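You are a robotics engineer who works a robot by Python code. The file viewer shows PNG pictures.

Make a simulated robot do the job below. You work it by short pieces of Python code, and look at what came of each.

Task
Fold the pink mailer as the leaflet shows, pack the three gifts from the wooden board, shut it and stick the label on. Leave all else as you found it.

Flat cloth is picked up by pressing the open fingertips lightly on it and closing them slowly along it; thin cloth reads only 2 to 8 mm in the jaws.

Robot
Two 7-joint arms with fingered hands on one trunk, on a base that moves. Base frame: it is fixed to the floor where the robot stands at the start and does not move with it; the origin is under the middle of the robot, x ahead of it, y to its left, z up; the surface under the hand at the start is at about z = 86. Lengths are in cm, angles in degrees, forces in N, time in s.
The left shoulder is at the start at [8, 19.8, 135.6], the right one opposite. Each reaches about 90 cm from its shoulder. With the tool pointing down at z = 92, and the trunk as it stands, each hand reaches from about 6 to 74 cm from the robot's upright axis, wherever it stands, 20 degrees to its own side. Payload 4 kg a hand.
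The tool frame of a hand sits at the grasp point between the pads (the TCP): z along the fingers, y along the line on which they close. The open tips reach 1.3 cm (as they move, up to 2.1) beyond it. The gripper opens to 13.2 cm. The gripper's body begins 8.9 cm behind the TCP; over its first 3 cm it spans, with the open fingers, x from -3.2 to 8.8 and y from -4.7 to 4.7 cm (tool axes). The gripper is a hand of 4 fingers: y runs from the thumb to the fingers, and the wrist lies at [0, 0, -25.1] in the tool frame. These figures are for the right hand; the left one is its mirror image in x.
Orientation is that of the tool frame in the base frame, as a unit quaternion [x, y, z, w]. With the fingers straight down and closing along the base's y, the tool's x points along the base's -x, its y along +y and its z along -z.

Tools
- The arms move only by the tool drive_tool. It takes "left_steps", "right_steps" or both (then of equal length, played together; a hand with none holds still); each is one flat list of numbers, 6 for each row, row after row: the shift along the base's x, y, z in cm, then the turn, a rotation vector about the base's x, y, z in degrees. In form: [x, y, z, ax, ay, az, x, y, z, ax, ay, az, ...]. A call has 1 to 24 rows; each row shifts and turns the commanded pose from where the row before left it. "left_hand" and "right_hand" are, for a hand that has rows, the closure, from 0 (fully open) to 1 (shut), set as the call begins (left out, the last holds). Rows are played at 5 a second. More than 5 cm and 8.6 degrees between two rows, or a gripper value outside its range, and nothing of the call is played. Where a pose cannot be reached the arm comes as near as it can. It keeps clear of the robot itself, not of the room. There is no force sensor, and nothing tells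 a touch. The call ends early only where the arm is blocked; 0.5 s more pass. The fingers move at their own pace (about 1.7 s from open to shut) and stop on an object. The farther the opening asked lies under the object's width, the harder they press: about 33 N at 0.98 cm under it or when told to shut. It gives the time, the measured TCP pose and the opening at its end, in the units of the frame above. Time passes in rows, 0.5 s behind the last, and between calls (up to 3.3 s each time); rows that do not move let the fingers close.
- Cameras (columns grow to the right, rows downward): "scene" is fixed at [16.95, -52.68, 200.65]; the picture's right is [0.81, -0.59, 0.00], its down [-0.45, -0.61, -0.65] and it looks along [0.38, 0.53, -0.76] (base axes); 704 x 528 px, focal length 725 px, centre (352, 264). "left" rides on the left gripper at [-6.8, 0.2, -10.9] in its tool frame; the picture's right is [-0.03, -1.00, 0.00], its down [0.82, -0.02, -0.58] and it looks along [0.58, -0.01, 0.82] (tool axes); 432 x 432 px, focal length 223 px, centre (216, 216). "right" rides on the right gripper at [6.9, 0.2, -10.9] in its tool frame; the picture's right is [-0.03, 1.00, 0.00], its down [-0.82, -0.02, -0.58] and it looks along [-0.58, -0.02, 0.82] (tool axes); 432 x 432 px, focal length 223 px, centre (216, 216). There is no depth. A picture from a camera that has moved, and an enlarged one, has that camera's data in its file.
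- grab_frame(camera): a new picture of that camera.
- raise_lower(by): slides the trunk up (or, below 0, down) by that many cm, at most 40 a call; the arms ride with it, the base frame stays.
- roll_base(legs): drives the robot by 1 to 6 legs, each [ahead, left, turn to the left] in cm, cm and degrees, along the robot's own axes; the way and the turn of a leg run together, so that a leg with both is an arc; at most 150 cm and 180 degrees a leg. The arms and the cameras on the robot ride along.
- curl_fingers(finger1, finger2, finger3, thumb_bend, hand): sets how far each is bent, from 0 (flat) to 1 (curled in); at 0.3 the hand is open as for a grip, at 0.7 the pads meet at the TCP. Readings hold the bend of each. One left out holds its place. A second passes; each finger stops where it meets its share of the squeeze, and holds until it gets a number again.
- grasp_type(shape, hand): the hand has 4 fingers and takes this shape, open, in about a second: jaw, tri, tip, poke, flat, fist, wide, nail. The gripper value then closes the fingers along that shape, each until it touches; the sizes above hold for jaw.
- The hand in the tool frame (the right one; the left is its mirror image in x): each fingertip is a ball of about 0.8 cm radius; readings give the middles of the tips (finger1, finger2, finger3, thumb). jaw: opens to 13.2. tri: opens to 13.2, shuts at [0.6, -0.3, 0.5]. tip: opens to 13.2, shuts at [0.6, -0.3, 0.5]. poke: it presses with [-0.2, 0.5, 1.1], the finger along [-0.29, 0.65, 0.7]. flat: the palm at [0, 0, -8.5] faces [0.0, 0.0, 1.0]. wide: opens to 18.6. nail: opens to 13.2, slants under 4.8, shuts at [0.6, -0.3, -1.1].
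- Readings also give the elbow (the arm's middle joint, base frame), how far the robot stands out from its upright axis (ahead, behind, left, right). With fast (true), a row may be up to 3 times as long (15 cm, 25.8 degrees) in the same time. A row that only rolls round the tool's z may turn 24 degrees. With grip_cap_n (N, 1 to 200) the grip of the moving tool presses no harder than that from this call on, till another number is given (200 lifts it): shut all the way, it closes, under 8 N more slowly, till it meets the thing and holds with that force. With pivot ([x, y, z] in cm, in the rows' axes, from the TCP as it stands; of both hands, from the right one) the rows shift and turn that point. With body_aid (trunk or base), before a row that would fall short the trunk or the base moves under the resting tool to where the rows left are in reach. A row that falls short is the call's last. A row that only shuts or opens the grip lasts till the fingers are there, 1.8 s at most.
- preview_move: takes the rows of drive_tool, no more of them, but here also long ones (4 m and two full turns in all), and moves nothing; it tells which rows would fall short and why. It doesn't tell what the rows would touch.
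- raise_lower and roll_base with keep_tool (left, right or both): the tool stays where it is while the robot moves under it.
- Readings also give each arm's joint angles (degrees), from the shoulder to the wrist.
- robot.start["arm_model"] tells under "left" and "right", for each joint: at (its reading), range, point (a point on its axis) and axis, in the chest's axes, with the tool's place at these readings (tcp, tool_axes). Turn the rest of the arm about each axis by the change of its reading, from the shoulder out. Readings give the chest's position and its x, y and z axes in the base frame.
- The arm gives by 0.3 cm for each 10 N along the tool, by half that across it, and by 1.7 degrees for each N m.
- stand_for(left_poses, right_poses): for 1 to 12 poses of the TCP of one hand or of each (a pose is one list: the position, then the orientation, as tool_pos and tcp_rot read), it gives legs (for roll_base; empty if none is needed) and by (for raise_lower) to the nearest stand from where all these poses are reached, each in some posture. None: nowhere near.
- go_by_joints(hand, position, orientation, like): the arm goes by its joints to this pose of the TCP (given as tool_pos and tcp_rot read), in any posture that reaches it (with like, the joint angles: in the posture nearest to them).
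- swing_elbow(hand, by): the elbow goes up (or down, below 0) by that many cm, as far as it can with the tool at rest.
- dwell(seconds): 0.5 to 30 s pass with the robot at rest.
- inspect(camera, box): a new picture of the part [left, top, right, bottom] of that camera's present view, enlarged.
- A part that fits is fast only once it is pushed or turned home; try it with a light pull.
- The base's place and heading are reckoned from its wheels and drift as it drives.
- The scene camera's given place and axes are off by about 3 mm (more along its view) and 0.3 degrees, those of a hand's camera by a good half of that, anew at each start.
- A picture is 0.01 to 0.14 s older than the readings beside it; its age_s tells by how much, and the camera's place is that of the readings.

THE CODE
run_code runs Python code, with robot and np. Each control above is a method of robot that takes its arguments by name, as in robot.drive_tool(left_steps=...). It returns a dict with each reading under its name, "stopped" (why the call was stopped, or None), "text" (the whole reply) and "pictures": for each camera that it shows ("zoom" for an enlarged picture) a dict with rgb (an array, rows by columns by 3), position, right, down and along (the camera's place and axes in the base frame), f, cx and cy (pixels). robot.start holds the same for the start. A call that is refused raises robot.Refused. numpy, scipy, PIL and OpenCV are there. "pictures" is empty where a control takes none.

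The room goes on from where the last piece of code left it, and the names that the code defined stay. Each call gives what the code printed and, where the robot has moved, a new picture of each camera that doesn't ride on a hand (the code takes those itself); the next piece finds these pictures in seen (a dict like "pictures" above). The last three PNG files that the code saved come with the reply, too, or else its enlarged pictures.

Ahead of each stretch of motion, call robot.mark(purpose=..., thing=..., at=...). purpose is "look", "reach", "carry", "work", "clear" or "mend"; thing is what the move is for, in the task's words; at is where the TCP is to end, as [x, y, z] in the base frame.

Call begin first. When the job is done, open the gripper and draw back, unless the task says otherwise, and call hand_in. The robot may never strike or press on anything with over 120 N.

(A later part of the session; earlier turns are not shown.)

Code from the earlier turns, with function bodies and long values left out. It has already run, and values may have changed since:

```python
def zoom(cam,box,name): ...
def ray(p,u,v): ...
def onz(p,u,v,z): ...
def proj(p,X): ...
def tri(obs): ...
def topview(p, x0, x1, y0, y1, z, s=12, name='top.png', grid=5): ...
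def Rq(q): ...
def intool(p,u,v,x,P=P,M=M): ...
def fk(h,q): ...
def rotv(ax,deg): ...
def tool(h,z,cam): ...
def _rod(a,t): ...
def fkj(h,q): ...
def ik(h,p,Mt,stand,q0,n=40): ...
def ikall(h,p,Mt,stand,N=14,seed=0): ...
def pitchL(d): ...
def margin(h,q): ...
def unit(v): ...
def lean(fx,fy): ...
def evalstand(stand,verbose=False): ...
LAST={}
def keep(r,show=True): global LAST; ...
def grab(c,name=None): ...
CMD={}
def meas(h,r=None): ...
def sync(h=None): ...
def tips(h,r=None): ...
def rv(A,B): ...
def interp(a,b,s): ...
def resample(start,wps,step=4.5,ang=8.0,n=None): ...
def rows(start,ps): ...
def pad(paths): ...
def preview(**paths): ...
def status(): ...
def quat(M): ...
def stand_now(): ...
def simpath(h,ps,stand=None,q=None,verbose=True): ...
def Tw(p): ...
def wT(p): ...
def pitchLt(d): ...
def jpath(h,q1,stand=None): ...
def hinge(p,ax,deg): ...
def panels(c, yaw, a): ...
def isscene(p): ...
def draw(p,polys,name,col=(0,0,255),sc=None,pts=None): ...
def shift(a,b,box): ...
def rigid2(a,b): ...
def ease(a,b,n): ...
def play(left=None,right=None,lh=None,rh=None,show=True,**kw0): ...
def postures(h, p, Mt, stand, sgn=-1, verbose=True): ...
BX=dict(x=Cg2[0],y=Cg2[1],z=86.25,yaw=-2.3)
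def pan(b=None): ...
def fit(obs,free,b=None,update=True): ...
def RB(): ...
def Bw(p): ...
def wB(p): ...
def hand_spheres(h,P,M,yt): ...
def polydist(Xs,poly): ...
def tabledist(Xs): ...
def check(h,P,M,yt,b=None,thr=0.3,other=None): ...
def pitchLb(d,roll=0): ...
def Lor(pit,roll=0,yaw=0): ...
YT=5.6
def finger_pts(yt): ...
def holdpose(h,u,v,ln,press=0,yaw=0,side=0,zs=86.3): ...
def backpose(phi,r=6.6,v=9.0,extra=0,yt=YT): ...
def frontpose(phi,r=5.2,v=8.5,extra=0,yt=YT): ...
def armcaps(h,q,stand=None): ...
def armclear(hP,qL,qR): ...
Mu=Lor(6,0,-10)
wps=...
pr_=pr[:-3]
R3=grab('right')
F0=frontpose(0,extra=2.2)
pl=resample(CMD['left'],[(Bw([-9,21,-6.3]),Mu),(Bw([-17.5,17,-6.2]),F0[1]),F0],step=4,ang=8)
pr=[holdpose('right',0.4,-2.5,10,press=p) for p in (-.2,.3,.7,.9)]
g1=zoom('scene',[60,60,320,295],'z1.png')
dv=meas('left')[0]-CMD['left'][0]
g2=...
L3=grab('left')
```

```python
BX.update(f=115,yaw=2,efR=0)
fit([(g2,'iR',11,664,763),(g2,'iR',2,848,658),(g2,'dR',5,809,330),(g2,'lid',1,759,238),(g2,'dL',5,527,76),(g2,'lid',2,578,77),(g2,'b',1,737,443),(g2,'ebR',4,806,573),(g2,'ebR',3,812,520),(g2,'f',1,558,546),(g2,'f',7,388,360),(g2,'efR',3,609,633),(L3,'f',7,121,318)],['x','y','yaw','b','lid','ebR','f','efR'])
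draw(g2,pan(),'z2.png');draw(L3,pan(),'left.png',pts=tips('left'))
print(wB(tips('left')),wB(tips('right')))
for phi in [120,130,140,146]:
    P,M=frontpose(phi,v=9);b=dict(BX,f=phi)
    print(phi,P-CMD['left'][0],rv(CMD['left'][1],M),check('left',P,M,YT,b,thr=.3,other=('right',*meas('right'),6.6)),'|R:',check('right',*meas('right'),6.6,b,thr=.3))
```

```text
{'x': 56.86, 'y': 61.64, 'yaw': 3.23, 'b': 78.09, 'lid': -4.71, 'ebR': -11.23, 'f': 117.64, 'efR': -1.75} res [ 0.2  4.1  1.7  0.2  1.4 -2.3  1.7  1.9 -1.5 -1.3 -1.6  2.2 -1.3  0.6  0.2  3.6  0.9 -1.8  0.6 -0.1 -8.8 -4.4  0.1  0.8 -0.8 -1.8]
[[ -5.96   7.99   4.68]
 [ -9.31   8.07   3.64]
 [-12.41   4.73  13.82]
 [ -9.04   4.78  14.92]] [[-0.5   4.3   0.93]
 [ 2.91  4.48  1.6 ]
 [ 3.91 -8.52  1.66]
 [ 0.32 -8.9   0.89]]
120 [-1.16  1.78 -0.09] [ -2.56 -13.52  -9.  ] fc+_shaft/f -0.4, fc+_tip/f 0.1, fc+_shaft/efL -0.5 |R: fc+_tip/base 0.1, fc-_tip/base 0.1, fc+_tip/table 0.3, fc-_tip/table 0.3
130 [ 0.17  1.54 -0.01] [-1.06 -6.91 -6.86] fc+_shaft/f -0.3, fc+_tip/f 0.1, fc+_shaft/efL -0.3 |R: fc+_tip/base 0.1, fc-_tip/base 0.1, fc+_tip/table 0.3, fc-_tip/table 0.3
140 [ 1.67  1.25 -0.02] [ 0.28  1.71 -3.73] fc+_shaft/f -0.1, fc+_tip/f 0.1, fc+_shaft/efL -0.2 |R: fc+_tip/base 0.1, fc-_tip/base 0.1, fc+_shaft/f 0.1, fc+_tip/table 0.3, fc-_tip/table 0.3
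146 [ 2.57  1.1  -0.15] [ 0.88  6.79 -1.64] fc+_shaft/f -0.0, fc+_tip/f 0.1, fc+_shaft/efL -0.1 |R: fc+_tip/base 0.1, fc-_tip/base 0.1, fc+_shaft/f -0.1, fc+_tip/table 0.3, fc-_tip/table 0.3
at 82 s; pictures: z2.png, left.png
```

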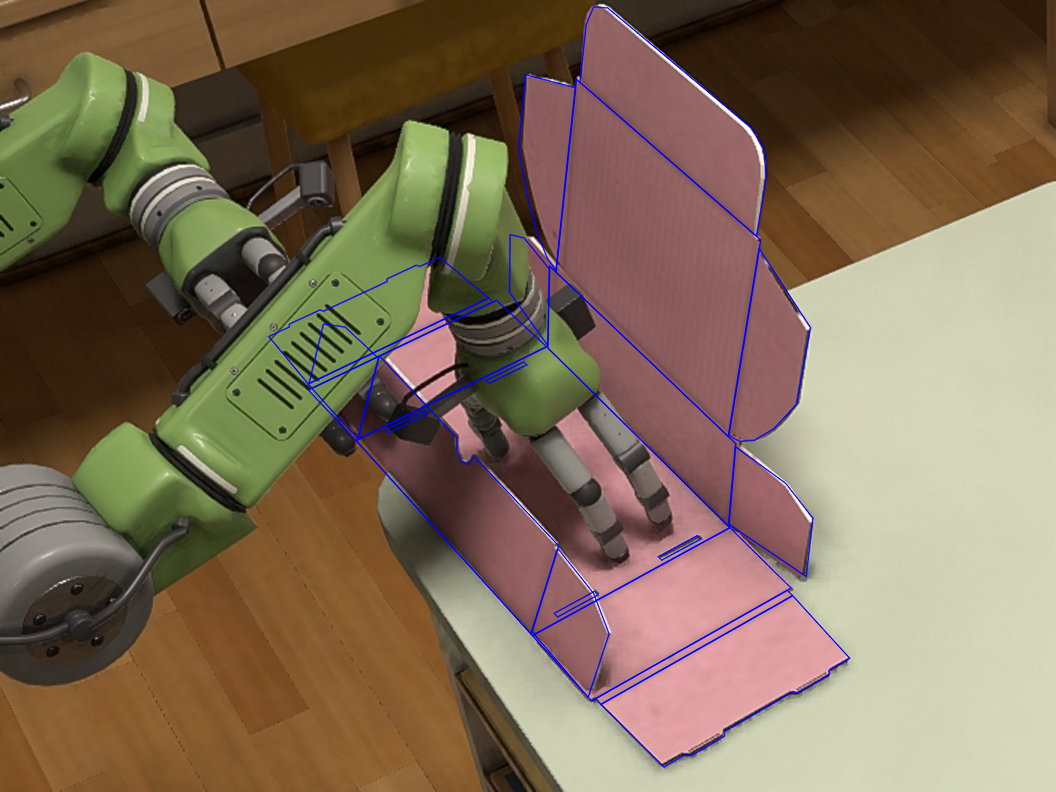

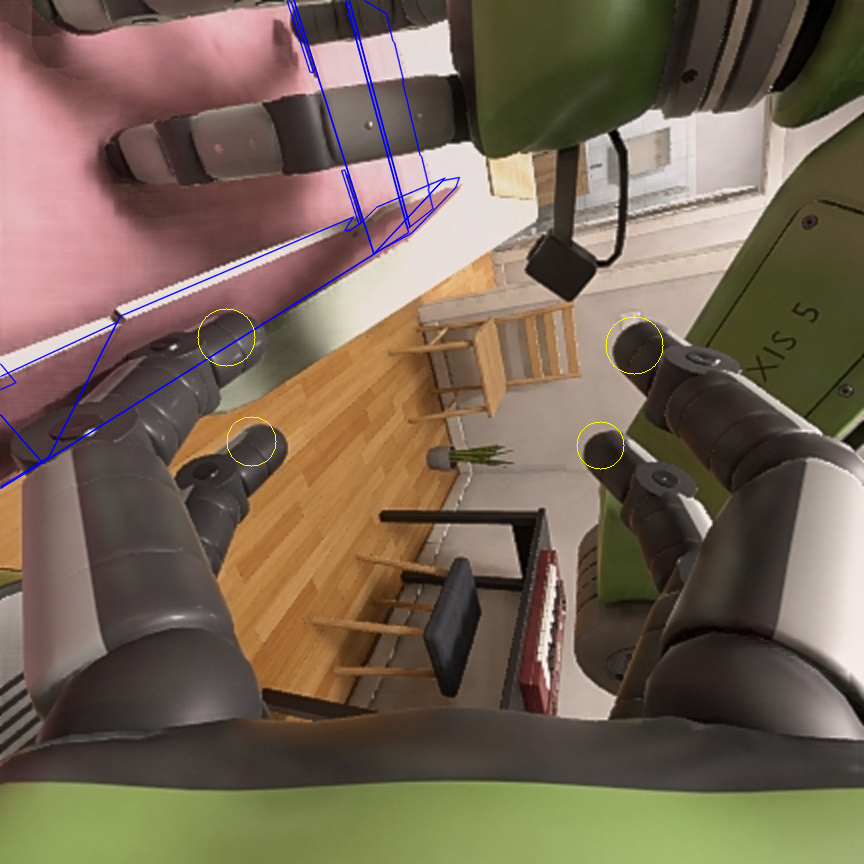

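```python
def fp2(phi):
    P,M=frontpose(phi,v=8.2);M2=interp((P,CMD['left'][1]),(P,M),np.clip((phi-118)/26,0,1))[1]
    return P+(M-M2)@np.array([-1.8,YT,.5]),M2
path=[fp2(p) for p in [126,133,139,143,146]]
play(left=path+[path[-1]]*3)
g2=zoom('scene',[60,60,320,295],'z2.png');draw(g2,pan(dict(BX,f=141)),'z2.png')
L3=grab('left');draw(L3,pan(dict(BX,f=141)),'left.png',pts=tips('left'))
print(LAST['left_fingertips'])
```

```text
t 83.9 stopped None
  left [49.86 68.34 95.69] dev [-0.11  0.06  0.65] rot dev [-0.31  0.12  0.29] w 9.57 q [   8  -27   57   78  106 -108  133]
  right [58.58 59.53 88.01] dev [0.2  0.27 1.01] rot dev [ 0.3  -0.1  -0.45] w 11.49 q [ -15   10   42   65   53 -138  -40]
[[-1.71, 5.56, 0.55], [1.8, 5.58, 0.52], [1.73, -5.57, 0.6], [-1.81, -5.6, 0.49]]
at 84 s; pictures: scene, z2.png, left.png
```

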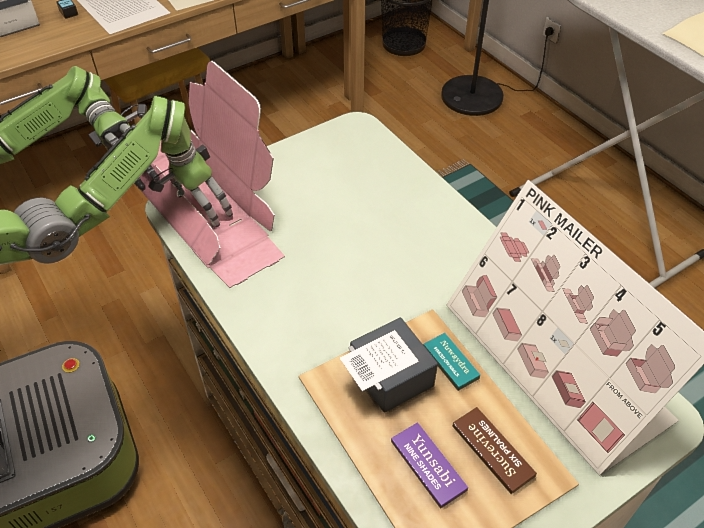

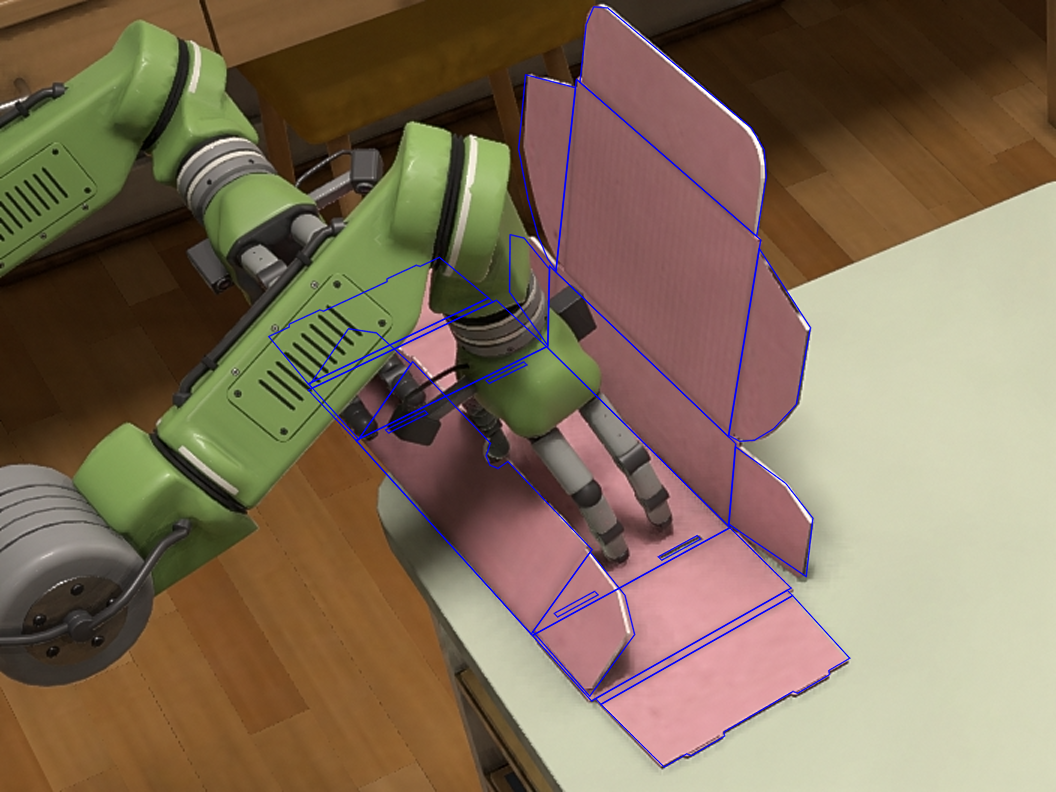

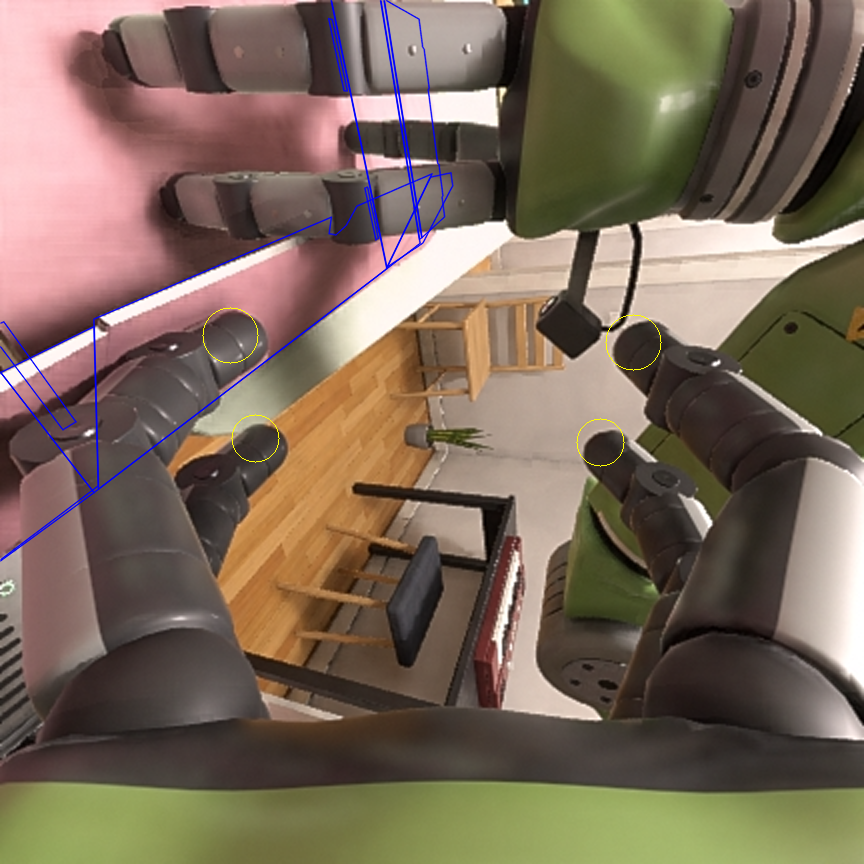

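```python
play(left=[fp2(149)]*10,show=False)
status()
g1=zoom('scene',[60,60,320,295],'z1.png');draw(g1,pan(dict(BX,f=142)),'z1.png')
BX['f']=80
Me=Lor(22,0,0)
E0=(Bw([0.6,24,5.2]),Me)
a1=frontpose(100,v=10);a2=frontpose(76,v=14)
wps=[frontpose(125,v=8.6),a1,a2,(Bw([-13,21.5,6]),interp(a2,E0,.6)[1]),(Bw([-6,24,5.5]),Me),E0]
pl=resample(CMD['left'],wps,step=3,ang=8.2)
for i,(P_,M_) in enumerate(pl):
    c=check('left',P_,M_,YT,thr=.3)
    if c and i>5:print(i,c)
Q=simpath('left',pl);print(len(pl));preview(left=pl)
robot.mark(purpose='reach',thing='left ears of the pink mailer',at=[float(x) for x in E0[0]])
play(left=pl)
L3=grab('left');draw(L3,pan(),'left.png',pts=tips('left'))
g2=zoom('scene',[60,60,320,295],'z2.png');draw(g2,pan(),'z2.png')
```

```text
t 86.3 stopped None
  left [50.02 68.27 95.71] dev [-0.39  0.    0.75] rot dev [-0.16 -0.06  0.24] w 9.48 q [   8  -27   57   77  105 -108  135]
  right [58.57 59.5  88.02] dev [0.19 0.24 1.02] rot dev [ 0.07 -0.23 -0.36] w 11.48 q [ -15   10   42   65   53 -138  -40]
6 fc+_shaft/efL -0.7
7 fc+_shaft/efL -0.5, fc+_tip/efL -0.8
left max err 0.00 at 8 qmin [   9  -34   46   48  108 -155   54] qmax [  34   -7   60   85  144 -109  125] end [  31   -7   56   48  123 -140   54] elbow minz 96
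14
every row is in reach
left fingertips at the last pose, as now bent (base frame): [[61.5, 84.7, 93.1], [61.5, 86.1, 89.7], [50.4, 85.5, 89.7], [50.4, 84.1, 93.1]]
t 89.7 stopped None
  left [55.92 85.5  91.66] dev [-0.19 -0.13  0.21] rot dev [ 0.04 -0.07  0.15] w 9.57 q [  30   -1   39   66  128 -144   63]
  right [58.55 59.54 88.03] dev [0.17 0.28 1.03] rot dev [ 0.17 -0.11 -0.23] w 11.47 q [ -15   10   43   65   53 -138  -40]
at 90 s; pictures: scene, z1.png, left.png, z2.png
```

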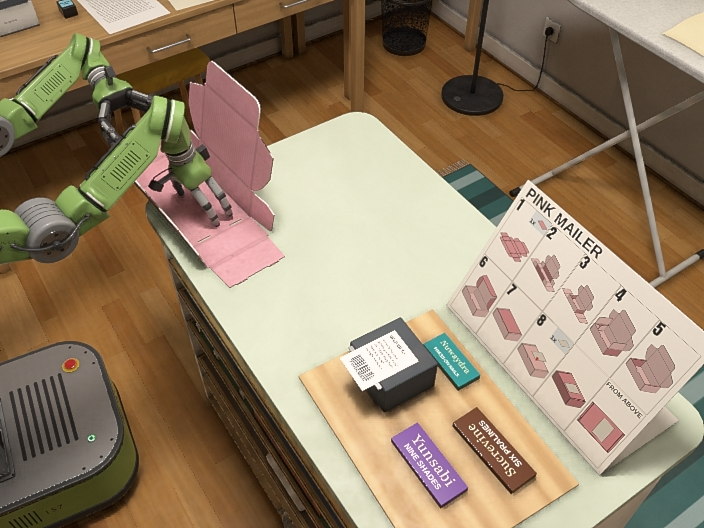

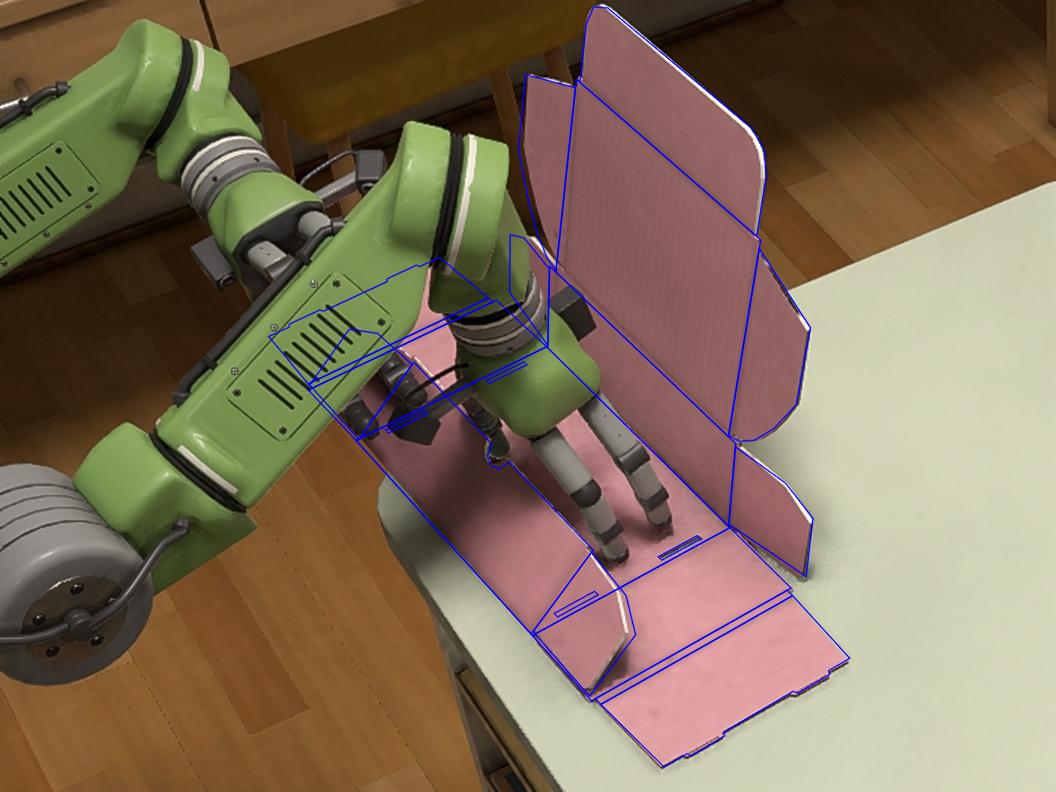

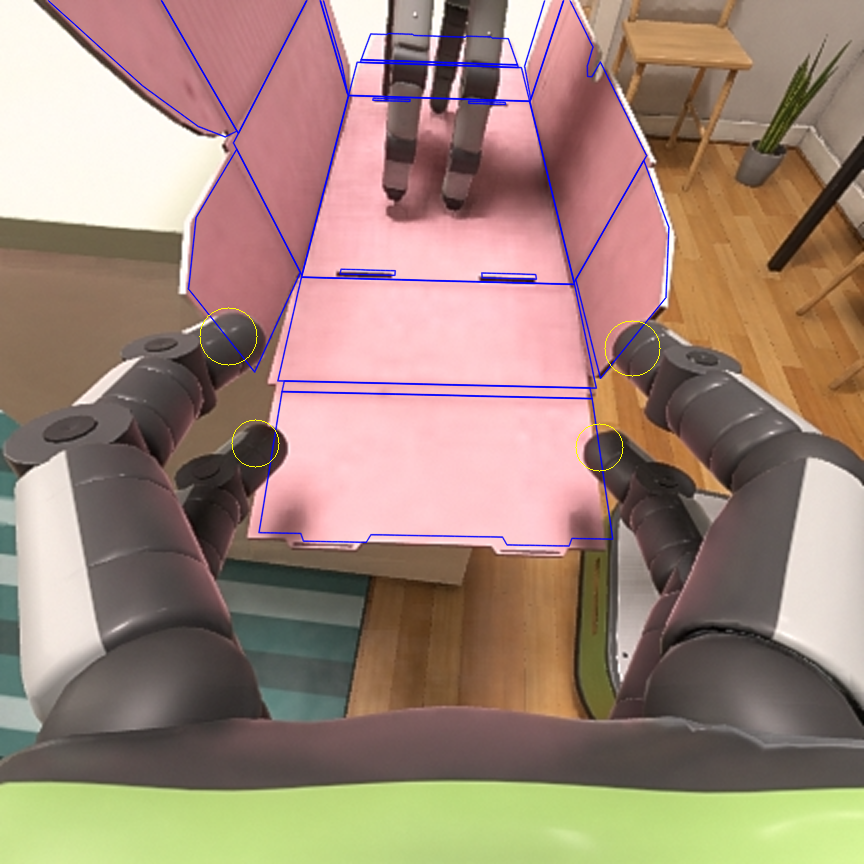

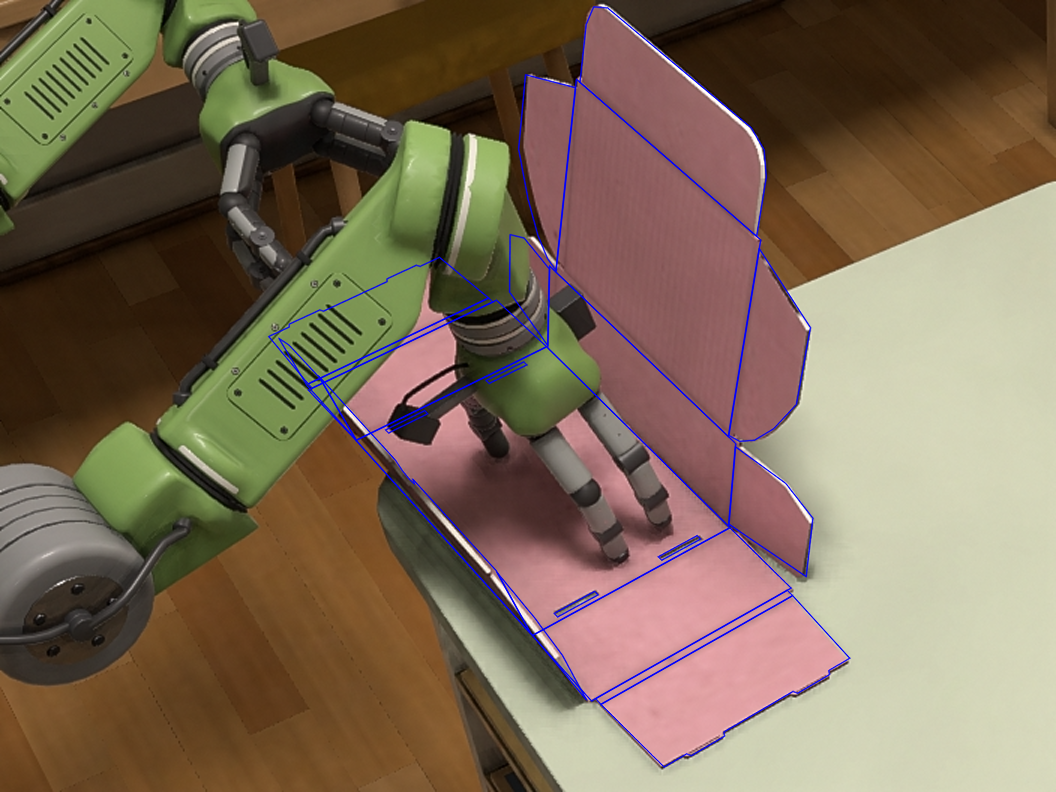

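```python
BX.update(f=77,efL=0)
fit([(L3,'iL',2,248,538),(L3,'iL',11,613,546),(L3,'slotL1',0,395,270),(L3,'slotL1',1,340,270),(L3,'slotL-1',0,482,274),(L3,'slotL-1',1,536,275),(L3,'ebL',3,183,291),(L3,'ebL',2,187,222),(L3,'efL',2,674,232),(L3,'efL',3,668,305),(L3,'f',7,654,163),(L3,'b',2,227,148),(L3,'efL',4,602,377),(g2,'f',1,490,573),(g2,'iR',11,664,763),(g2,'iR',2,848,658),(g2,'b',1,737,443)],['x','y','yaw','b','f','ebL','efL','oL'])
pm=pan();print(wB(pm['ebL']),wB(pm['efL']))
H4=lambda p:holdpose('right',-1.2,-5.3,10,press=p)
P,M=CMD['right']
pr=[(P+[0,0,1.5],M),interp((P+[0,0,1.7],M),H4(-.8),.5),H4(-.6),H4(.2),H4(.7)]
for P_,M_ in pr[1:3]:print(check('right',P_,M_,6.6,thr=.5))
robot.mark(purpose='reach',thing='floor of the pink mailer',at=[float(x) for x in pr[-1][0]])
play(right=pr)
robot.mark(purpose='reach',thing='left ears of the pink mailer',at=[float(x) for x in Bw([.6,16,3.3])])
r=keep(robot.grasp_type(shape='wide',hand='left'),False);status()
print(LAST['left_fingertips'],wB(tips('left')),LAST['left_bend'])
L3=grab('left');draw(L3,pan(),'left.png',pts=tips('left'))
```

```text
{'x': 56.91, 'y': 61.84, 'yaw': 3.03, 'b': 76.5, 'f': 77.01, 'ebL': -7.89, 'efL': 0.25, 'oL': -1.98} res [ 4.4 -2.6 -0.6 -2.8 -1.6  3.  -1.1  1.4 -1.7  1.5 -1.5  2.  -0.9  2.1  1.6 -0.7  0.8  0.5  2.1 -2.2 -0.9 -2.7 -0.8 -2.2 -3.5  5.2 -0.4 -1.4 -2.4
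  2.  -0.4 -1.2 -0.2 -1.8]
[[ 7.5  11.25  0.19]
 [ 8.97 11.25  6.32]
 [ 9.5  15.66  5.93]
 [ 9.54 18.13  4.64]
 [ 8.42 18.13 -0.03]] [[-7.49 11.25  0.19]
 [-8.91 11.25  6.33]
 [-8.84 15.7   6.09]
 [-8.54 18.2   4.88]
 [-7.47 18.2   0.2 ]]


t 91.1 stopped None
  left [55.93 85.52 91.66] dev [-0.18 -0.11  0.21] rot dev [-0.03 -0.01  0.1 ] w 9.57 q [  30   -1   38   66  128 -144   63]
  right [57.65 56.66 87.92] dev [-0.02  0.08  0.72] rot dev [ 0.19 -0.09  0.09] w 11.33 q [ -12    7   45   66   54 -139  -38]
t 92.0 stopped None
  left [56.03 85.48 91.68] dev [-0.08 -0.15  0.23] rot dev [ 0.04 -0.07  0.15] w 17.37 q [  30   -1   38   66  128 -144   63]
  right [57.69 56.67 87.92] dev [0.02 0.09 0.72] rot dev [0.07 0.02 0.08] w 11.47 q [ -12    7   45   66   54 -139  -38]
[[-1.84, 10.16, -1.16], [1.76, 10.26, -1.18], [1.79, -10.23, -1.19], [-1.8, -9.97, -1.18]] [[10.53 24.1   7.58]
 [10.62 25.46  4.25]
 [-9.87 25.36  4.2 ]
 [-9.6  24.01  7.53]] [0.02, 0.02, 0.02, 0.0]
at 92 s; pictures: scene, left.png
```

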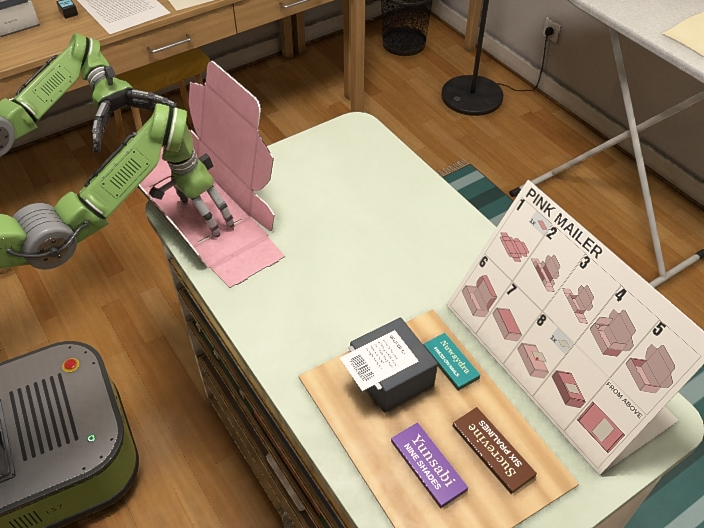

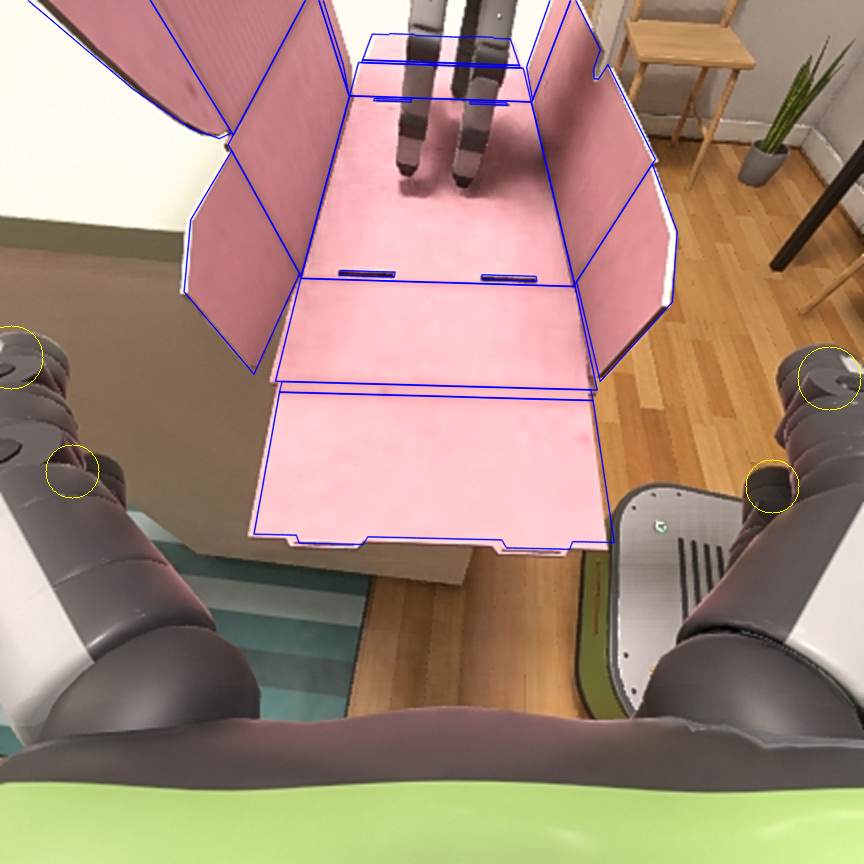

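```python
def hand_spheres(h,P,M,yt):
    sx=1 if h=='right' else -1;S=[];fp=finger_pts(yt)
    for x in (1.8,-1.8):
        for sy in (1,-1):
            nm='f%s%s'%('c' if x*sx>0 else 'o','+' if sy>0 else '-')
            for k,(a,b) in enumerate(zip(fp,fp[1:])):
                for s in (0,.33,.67):
                    c=a+(b-a)*s;S.append((nm+'_shaft',[x,sy*c[0],c[1]],[1.0,.9,.82][k]+(.1 if s==0 and k>0 else 0)))
            S.append((nm+'_tip',[x,sy*yt,.5],.8))
    for x in (-1.6,1.6):
        for y in (-3,0,3):
            for z in (-10.5,-12.5): S.append(('body',[x,y,z],1.9))
    S+=[('body',[0,0,-14],3.8),('wrist',[0,0,-18],4),('wrist',[0,0,-21],4.3),('wrist',[0,0,-25],5.5),('cam',[sx*7.8,0,-12.3],2.0),('cam',[sx*5,0,-13.2],.9),('box',[-sx*4.8,0,-12.6],2.0)]
    return [s[0] for s in S],P+np.array([s[1] for s in S])@M.T,np.array([s[2] for s in S])
Me=Lor(23,0,0);OFFL=np.array([.12,.12,-.2])
E1=(Bw([0.5,15.9,3.2])+OFFL,Me)
print(check('left',*E1,7.4,thr=.5))
play(left=resample(CMD['left'],[(Bw([0.5,20.5,3.3])+OFFL,Me),E1],step=1.8))
L3=grab('left');draw(L3,pan(),'z1.png',pts=tips('left'))
robot.mark(purpose='work',thing='left ears of the pink mailer',at=[float(x) for x in Bw([0,7.5,3.2])])
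play(left=[(E1[0]+RB()@[-.5*s,0,0],Me) for s in np.linspace(.15,1,7)],lh=0.71)
print(wB(tips('left')))
L3=grab('left');draw(L3,pan(dict(BX,efL=60,ebL=60,f=88,b=88)),'left.png',pts=tips('left'))
```

```text
fo-_shaft/efL 0.2, fo-_tip/efL 0.0, fo+_shaft/ebL -0.2, fo+_tip/ebL -0.5, fc+_shaft/ebL 0.4, fc+_tip/ebL 0.1, fo-_tip/oL 0.4
t 94.2 stopped None
  left [56.53 77.81 89.31] dev [-0.16 -0.06  0.06] rot dev [-0.16  0.03  0.25] w 18.56 q [  20   -2   34   70  113 -126   53]
  right [57.68 56.65 87.91] dev [0.01 0.07 0.71] rot dev [0.06 0.13 0.2 ] w 11.47 q [ -12    7   45   66   54 -139  -38]
t 96.3 stopped None
  left [56.05 77.77 89.4 ] dev [-0.14 -0.07  0.15] rot dev [ 0.02  0.04 -0.04] w 2.94 q [  20   -3   35   71  114 -127   54]
  right [57.7  56.62 87.9 ] dev [0.03 0.04 0.7 ] rot dev [0.17 0.13 0.21] w 11.43 q [ -12    7   45   66   54 -139  -38]
[[ 0.97 15.31  4.81]
 [ 1.04 16.64  1.44]
 [-1.15 16.62  1.42]
 [-1.84 15.14  4.8 ]]
at 96 s; pictures: scene, z1.png, left.png
```

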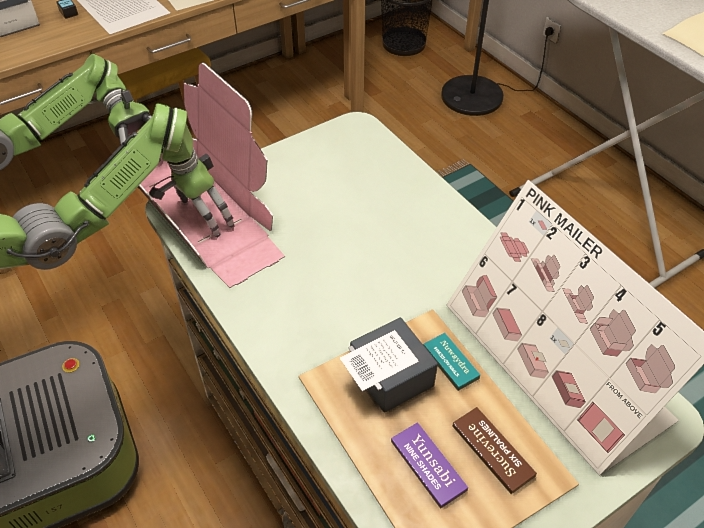

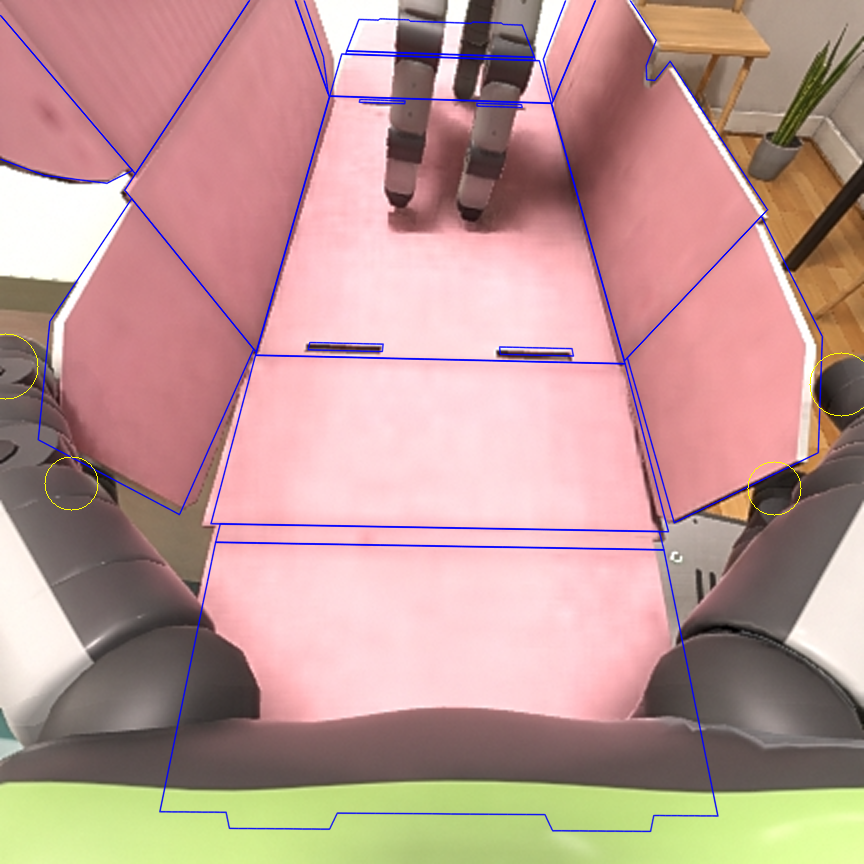

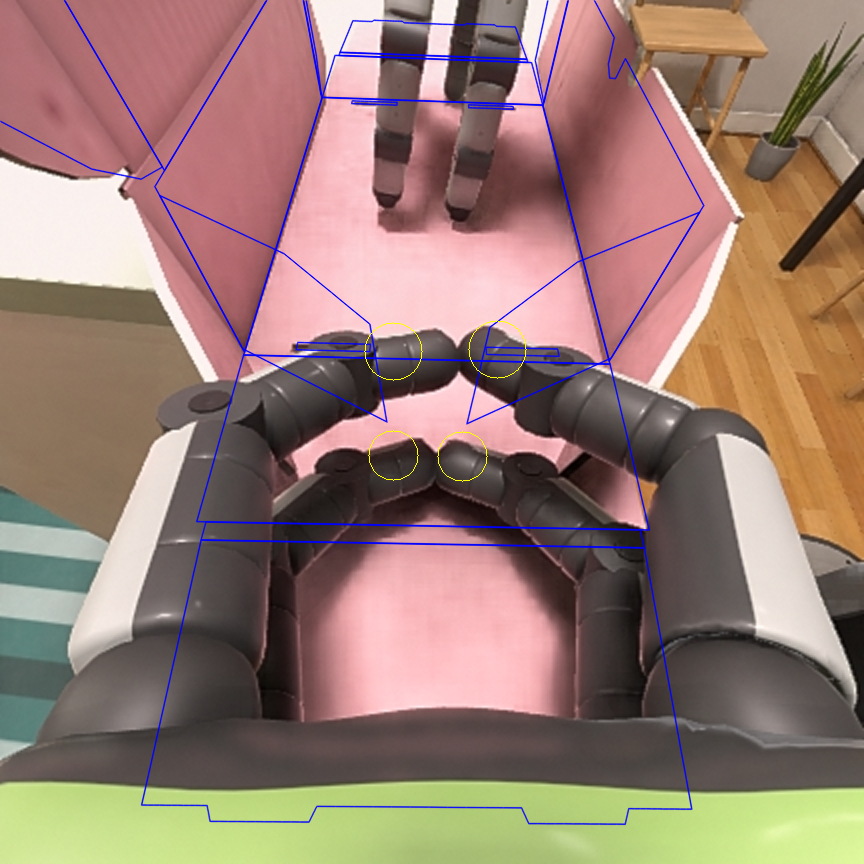

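```python
robot.mark(purpose='mend',thing='left ears of the pink mailer',at=[float(x) for x in Bw([0,15.5,3.2])])
play(left=resample(CMD['left'],[(Bw([0,21,3.3])+OFFL,Me)],step=2.6))
r=keep(robot.grasp_type(shape='jaw',hand='left'),False);status()
L3=grab('left');draw(L3,pan(dict(BX,efL=28,ebL=28)),'left.png',pts=tips('left'))
```

```text
t 97.3 stopped None
  left [55.9  82.95 89.4 ] dev [-0.02  0.02  0.05] rot dev [-0.02  0.08  0.03] w 5.41 q [  27   -2   36   67  121 -137   57]
  right [57.68 56.63 87.93] dev [0.01 0.05 0.73] rot dev [0.18 0.13 0.09] w 11.51 q [ -12    7   45   66   54 -139  -38]
t 98.2 stopped None
  left [55.9  82.9  89.41] dev [-0.02 -0.03  0.06] rot dev [0.02 0.13 0.1 ] w 13.06 q [  27   -2   36   67  121 -137   57]
  right [57.69 56.64 87.91] dev [0.02 0.06 0.71] rot dev [0.07 0.02 0.08] w 11.47 q [ -12    7   45   66   54 -139  -38]
at 98 s; pictures: scene, left.png
```

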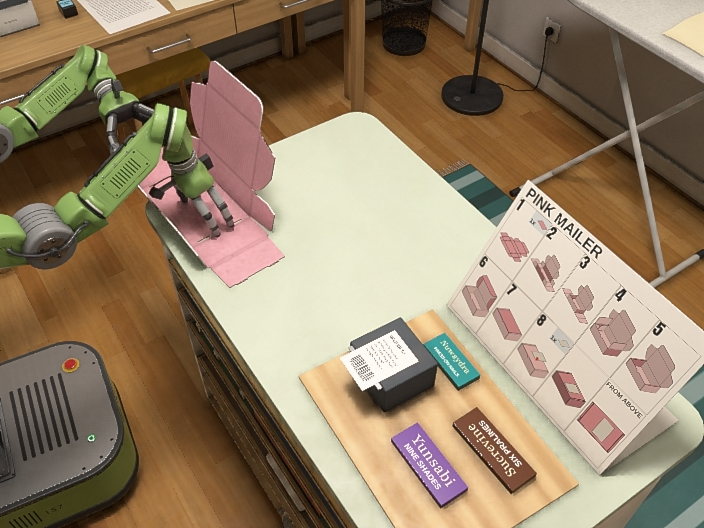

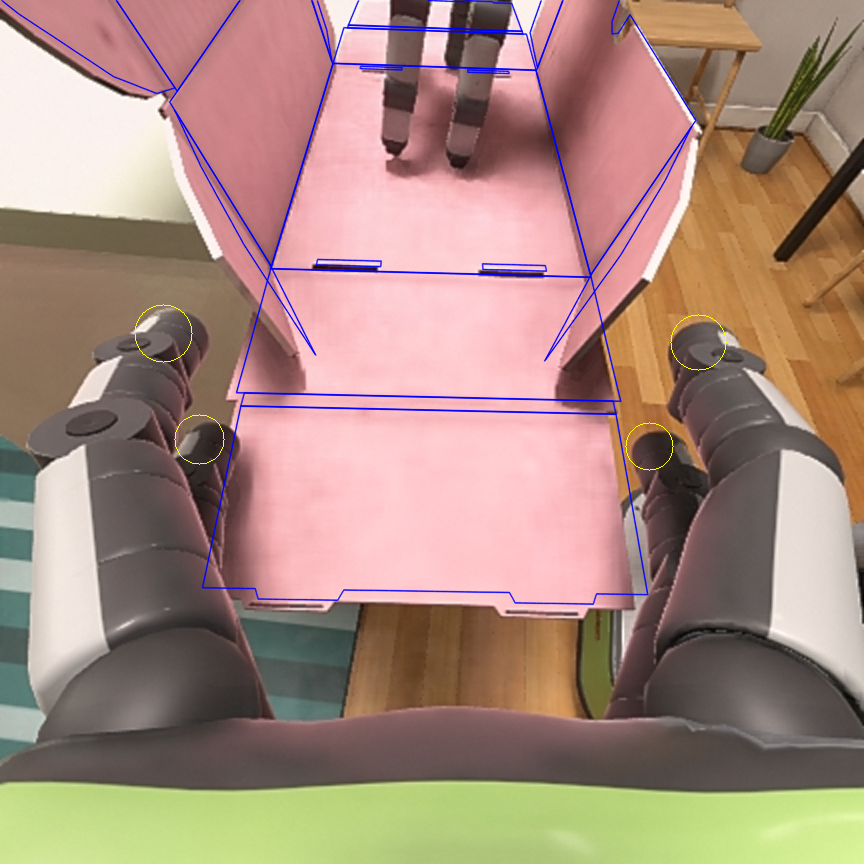

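```python
OFFL=np.array([.05,.05,-.1])
def EP(v,w=3.05,u=0): return (Bw([u,v,w])+OFFL,Me)
play(left=resample(CMD['left'],[EP(15.6)],step=1.9),show=False)
robot.mark(purpose='work',thing='left ears of the pink mailer',at=[float(x) for x in EP(8.6)[0]])
play(left=[EP(v) for v in [15.6,15.55,15.45,15.3,15.0,14.5]],lh=0.5)
print(wB(tips('left')))
L3=grab('left');draw(L3,pan(dict(BX,efL=70,ebL=70,f=85,b=85)),'left.png',pts=tips('left'))
```

```text
t 101.0 stopped None
  left [56.07 76.36 89.28] dev [-0.12 -0.01  0.08] rot dev [-0.05  0.24 -0.17] w 8.0 q [  18   -4   35   71  111 -124   52]
  right [57.81 56.59 87.91] dev [0.14 0.01 0.71] rot dev [0.18 0.13 0.09] w 11.48 q [ -12    7   45   66   54 -139  -38]
[[ 5.61 13.2   4.37]
 [ 2.99 14.81  1.17]
 [-3.47 14.79  1.16]
 [-5.71 13.31  4.46]]
at 101 s; pictures: scene, left.png
```

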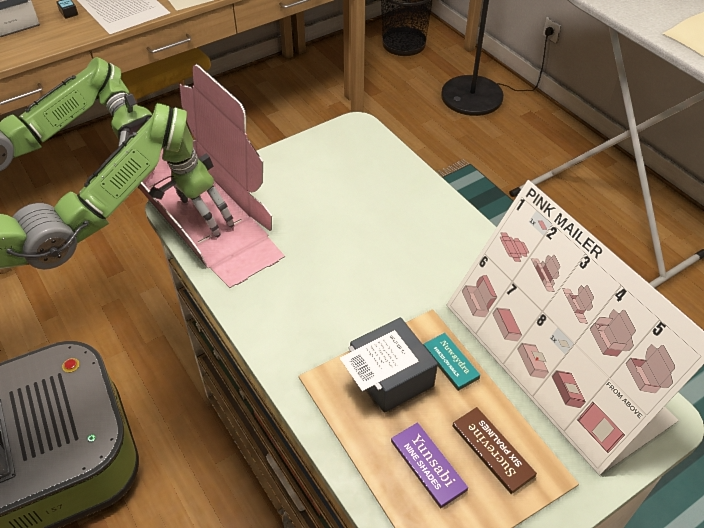

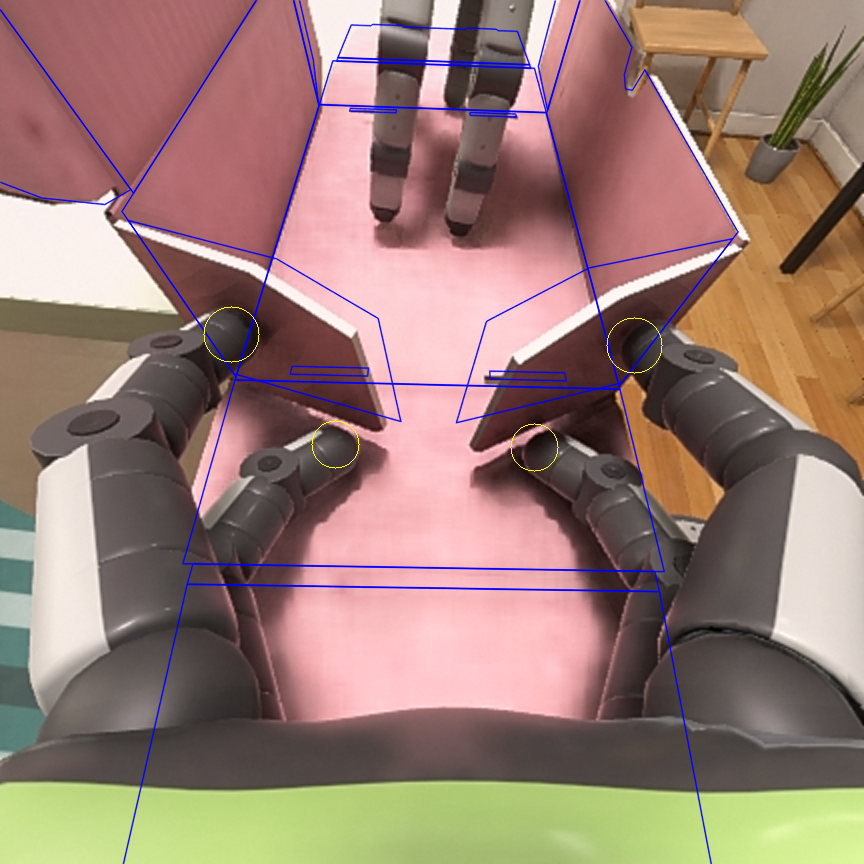

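```python
r=keep(robot.dwell(seconds=1.0),False);status()
print(wB(tips('left')),LAST['left_bend'])
L3=grab('left');draw(L3,pan(dict(BX,efL=70,ebL=70,f=85,b=85)),'left.png',pts=tips('left'))
```

```text
t 103.1 stopped None
  left [56.08 76.35 89.32] dev [-0.11 -0.02  0.12] rot dev [-0.05  0.1  -0.09] w 6.28 q [  18   -4   35   71  112 -124   52]
  right [57.8  56.61 87.92] dev [0.13 0.03 0.72] rot dev [0.19 0.02 0.09] w 11.48 q [ -12    7   45   66   54 -139  -38]
[[ 3.81 13.33  4.61]
 [ 3.8  14.72  1.2 ]
 [-3.96 14.77  1.16]
 [-4.09 13.4   4.54]] [0.51, 0.51, 0.51, 0.51]
at 103 s; pictures: scene, left.png
```

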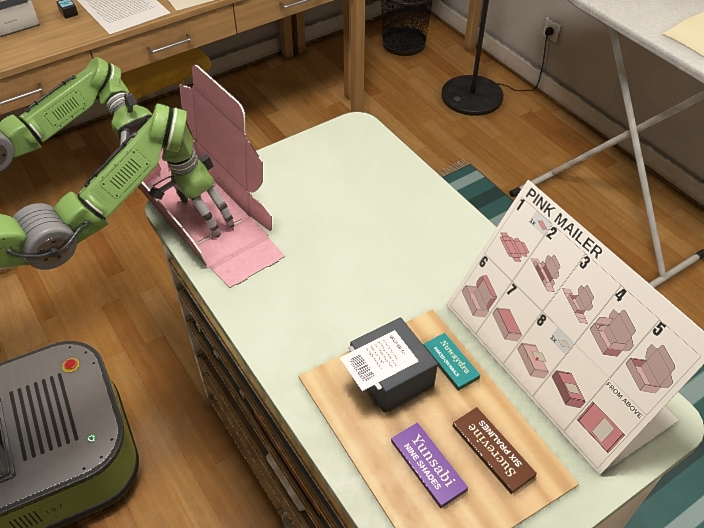

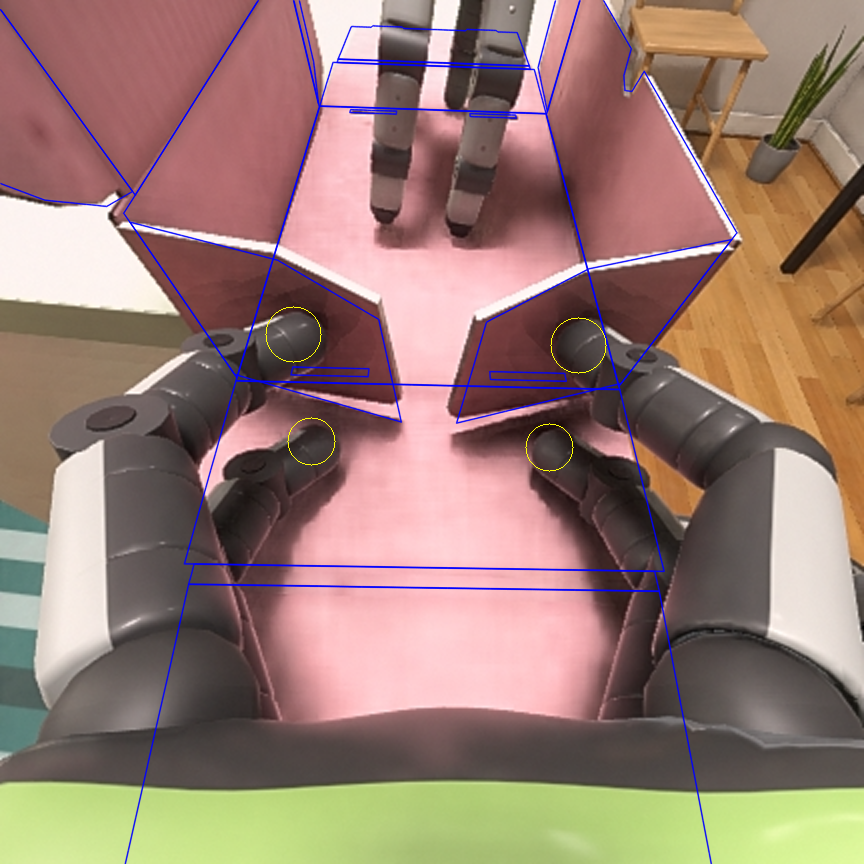

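```python
play(left=[EP(v,3.1) for v in [13.7,12.6,11.5,10.5,9.6]])
print(wB(tips('left')))
L3=grab('left');draw(L3,pan(dict(BX,efL=130,ebL=130,f=75,b=75)),'left.png',pts=tips('left'))
```

```text
t 104.6 stopped None
  left [56.42 71.4  89.35] dev [-0.03 -0.08  0.1 ] rot dev [ 0.02  0.04 -0.04] w 6.33 q [  11   -4   34   72  105 -115   50]
  right [57.8  56.56 87.86] dev [ 0.13 -0.02  0.66] rot dev [-0.03 -0.1  -0.04] w 11.38 q [ -12    7   45   66   54 -139  -38]
[[ 3.99  8.43  4.53]
 [ 3.88  9.77  1.24]
 [-3.88  9.81  1.18]
 [-4.01  8.44  4.57]]
at 105 s; pictures: scene, left.png
```

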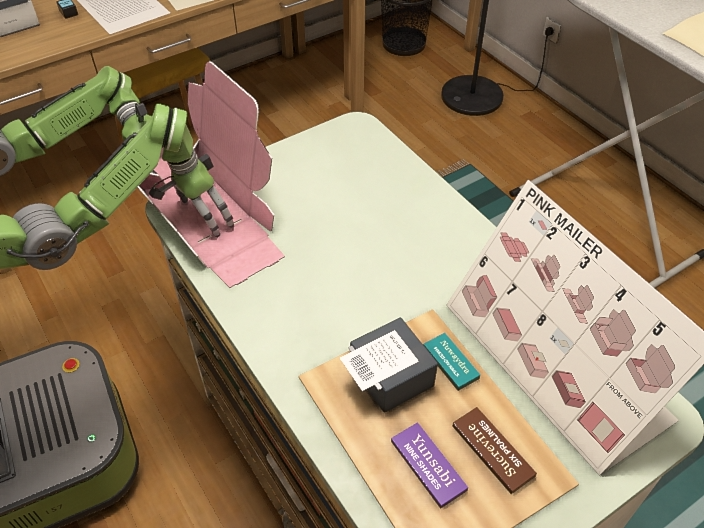

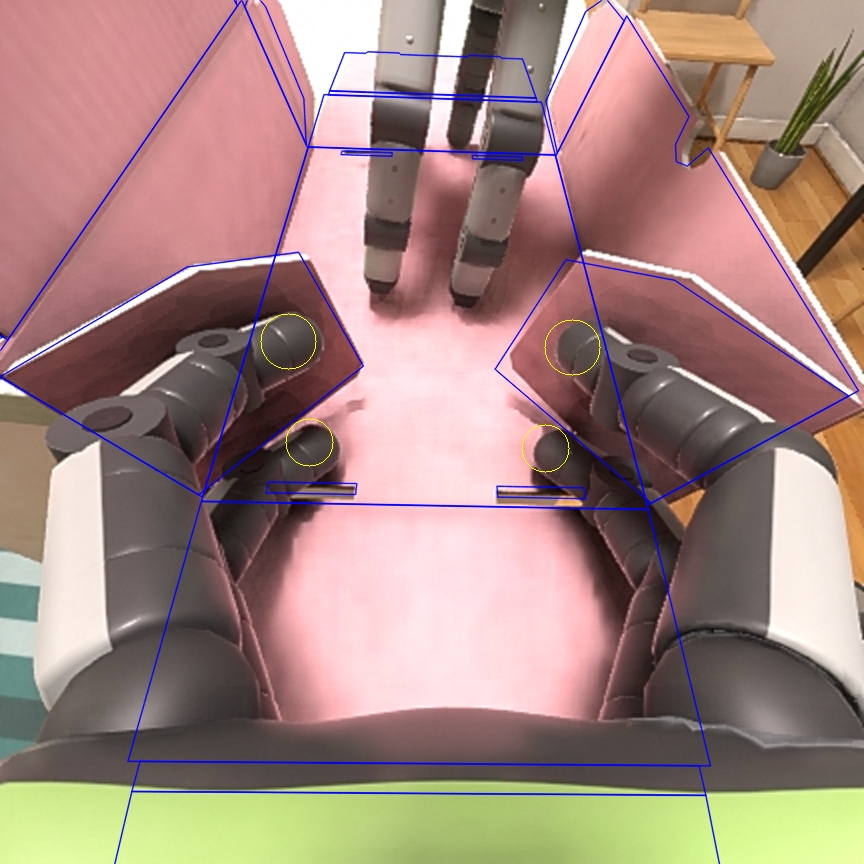

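```python
play(left=[EP(v,3.15) for v in [8.9,8.3,7.8,7.8,7.8,7.8,7.8]])
L4=grab('left');draw(L4,pan(dict(BX,efL=143,ebL=143,f=73,b=73)),'z1.png',pts=tips('left'))
robot.mark(purpose='clear',thing='left ears of the pink mailer',at=[float(x) for x in EP(19,4.5)[0]])
play(left=[EP(v,w) for v,w in [(9,3.15),(11,3.15),(13.5,3.2),(16.3,3.6),(19,4.5)]])
L3=grab('left');draw(L3,pan(dict(BX,efL=80,ebL=80)),'left.png',pts=tips('left'))
```

```text
t 106.2 stopped None
  left [56.4  69.45 89.43] dev [-0.15 -0.23  0.13] rot dev [-0.05  0.1  -0.09] w 6.36 q [   9   -2   32   74  103 -112   50]
  right [57.8  56.58 87.91] dev [0.13 0.   0.71] rot dev [ 0.09 -0.1  -0.03] w 11.47 q [ -12    7   45   66   54 -139  -38]
t 107.7 stopped None
  left [55.67 80.73 90.73] dev [-0.28 -0.14  0.08] rot dev [-0.16  0.08  0.03] w 6.56 q [  24   -4   37   70  119 -134   59]
  right [57.8  56.59 87.9 ] dev [0.13 0.01 0.7 ] rot dev [ 0.09 -0.1  -0.03] w 11.46 q [ -12    7   45   66   54 -139  -38]
at 108 s; pictures: scene, z1.png, left.png
```

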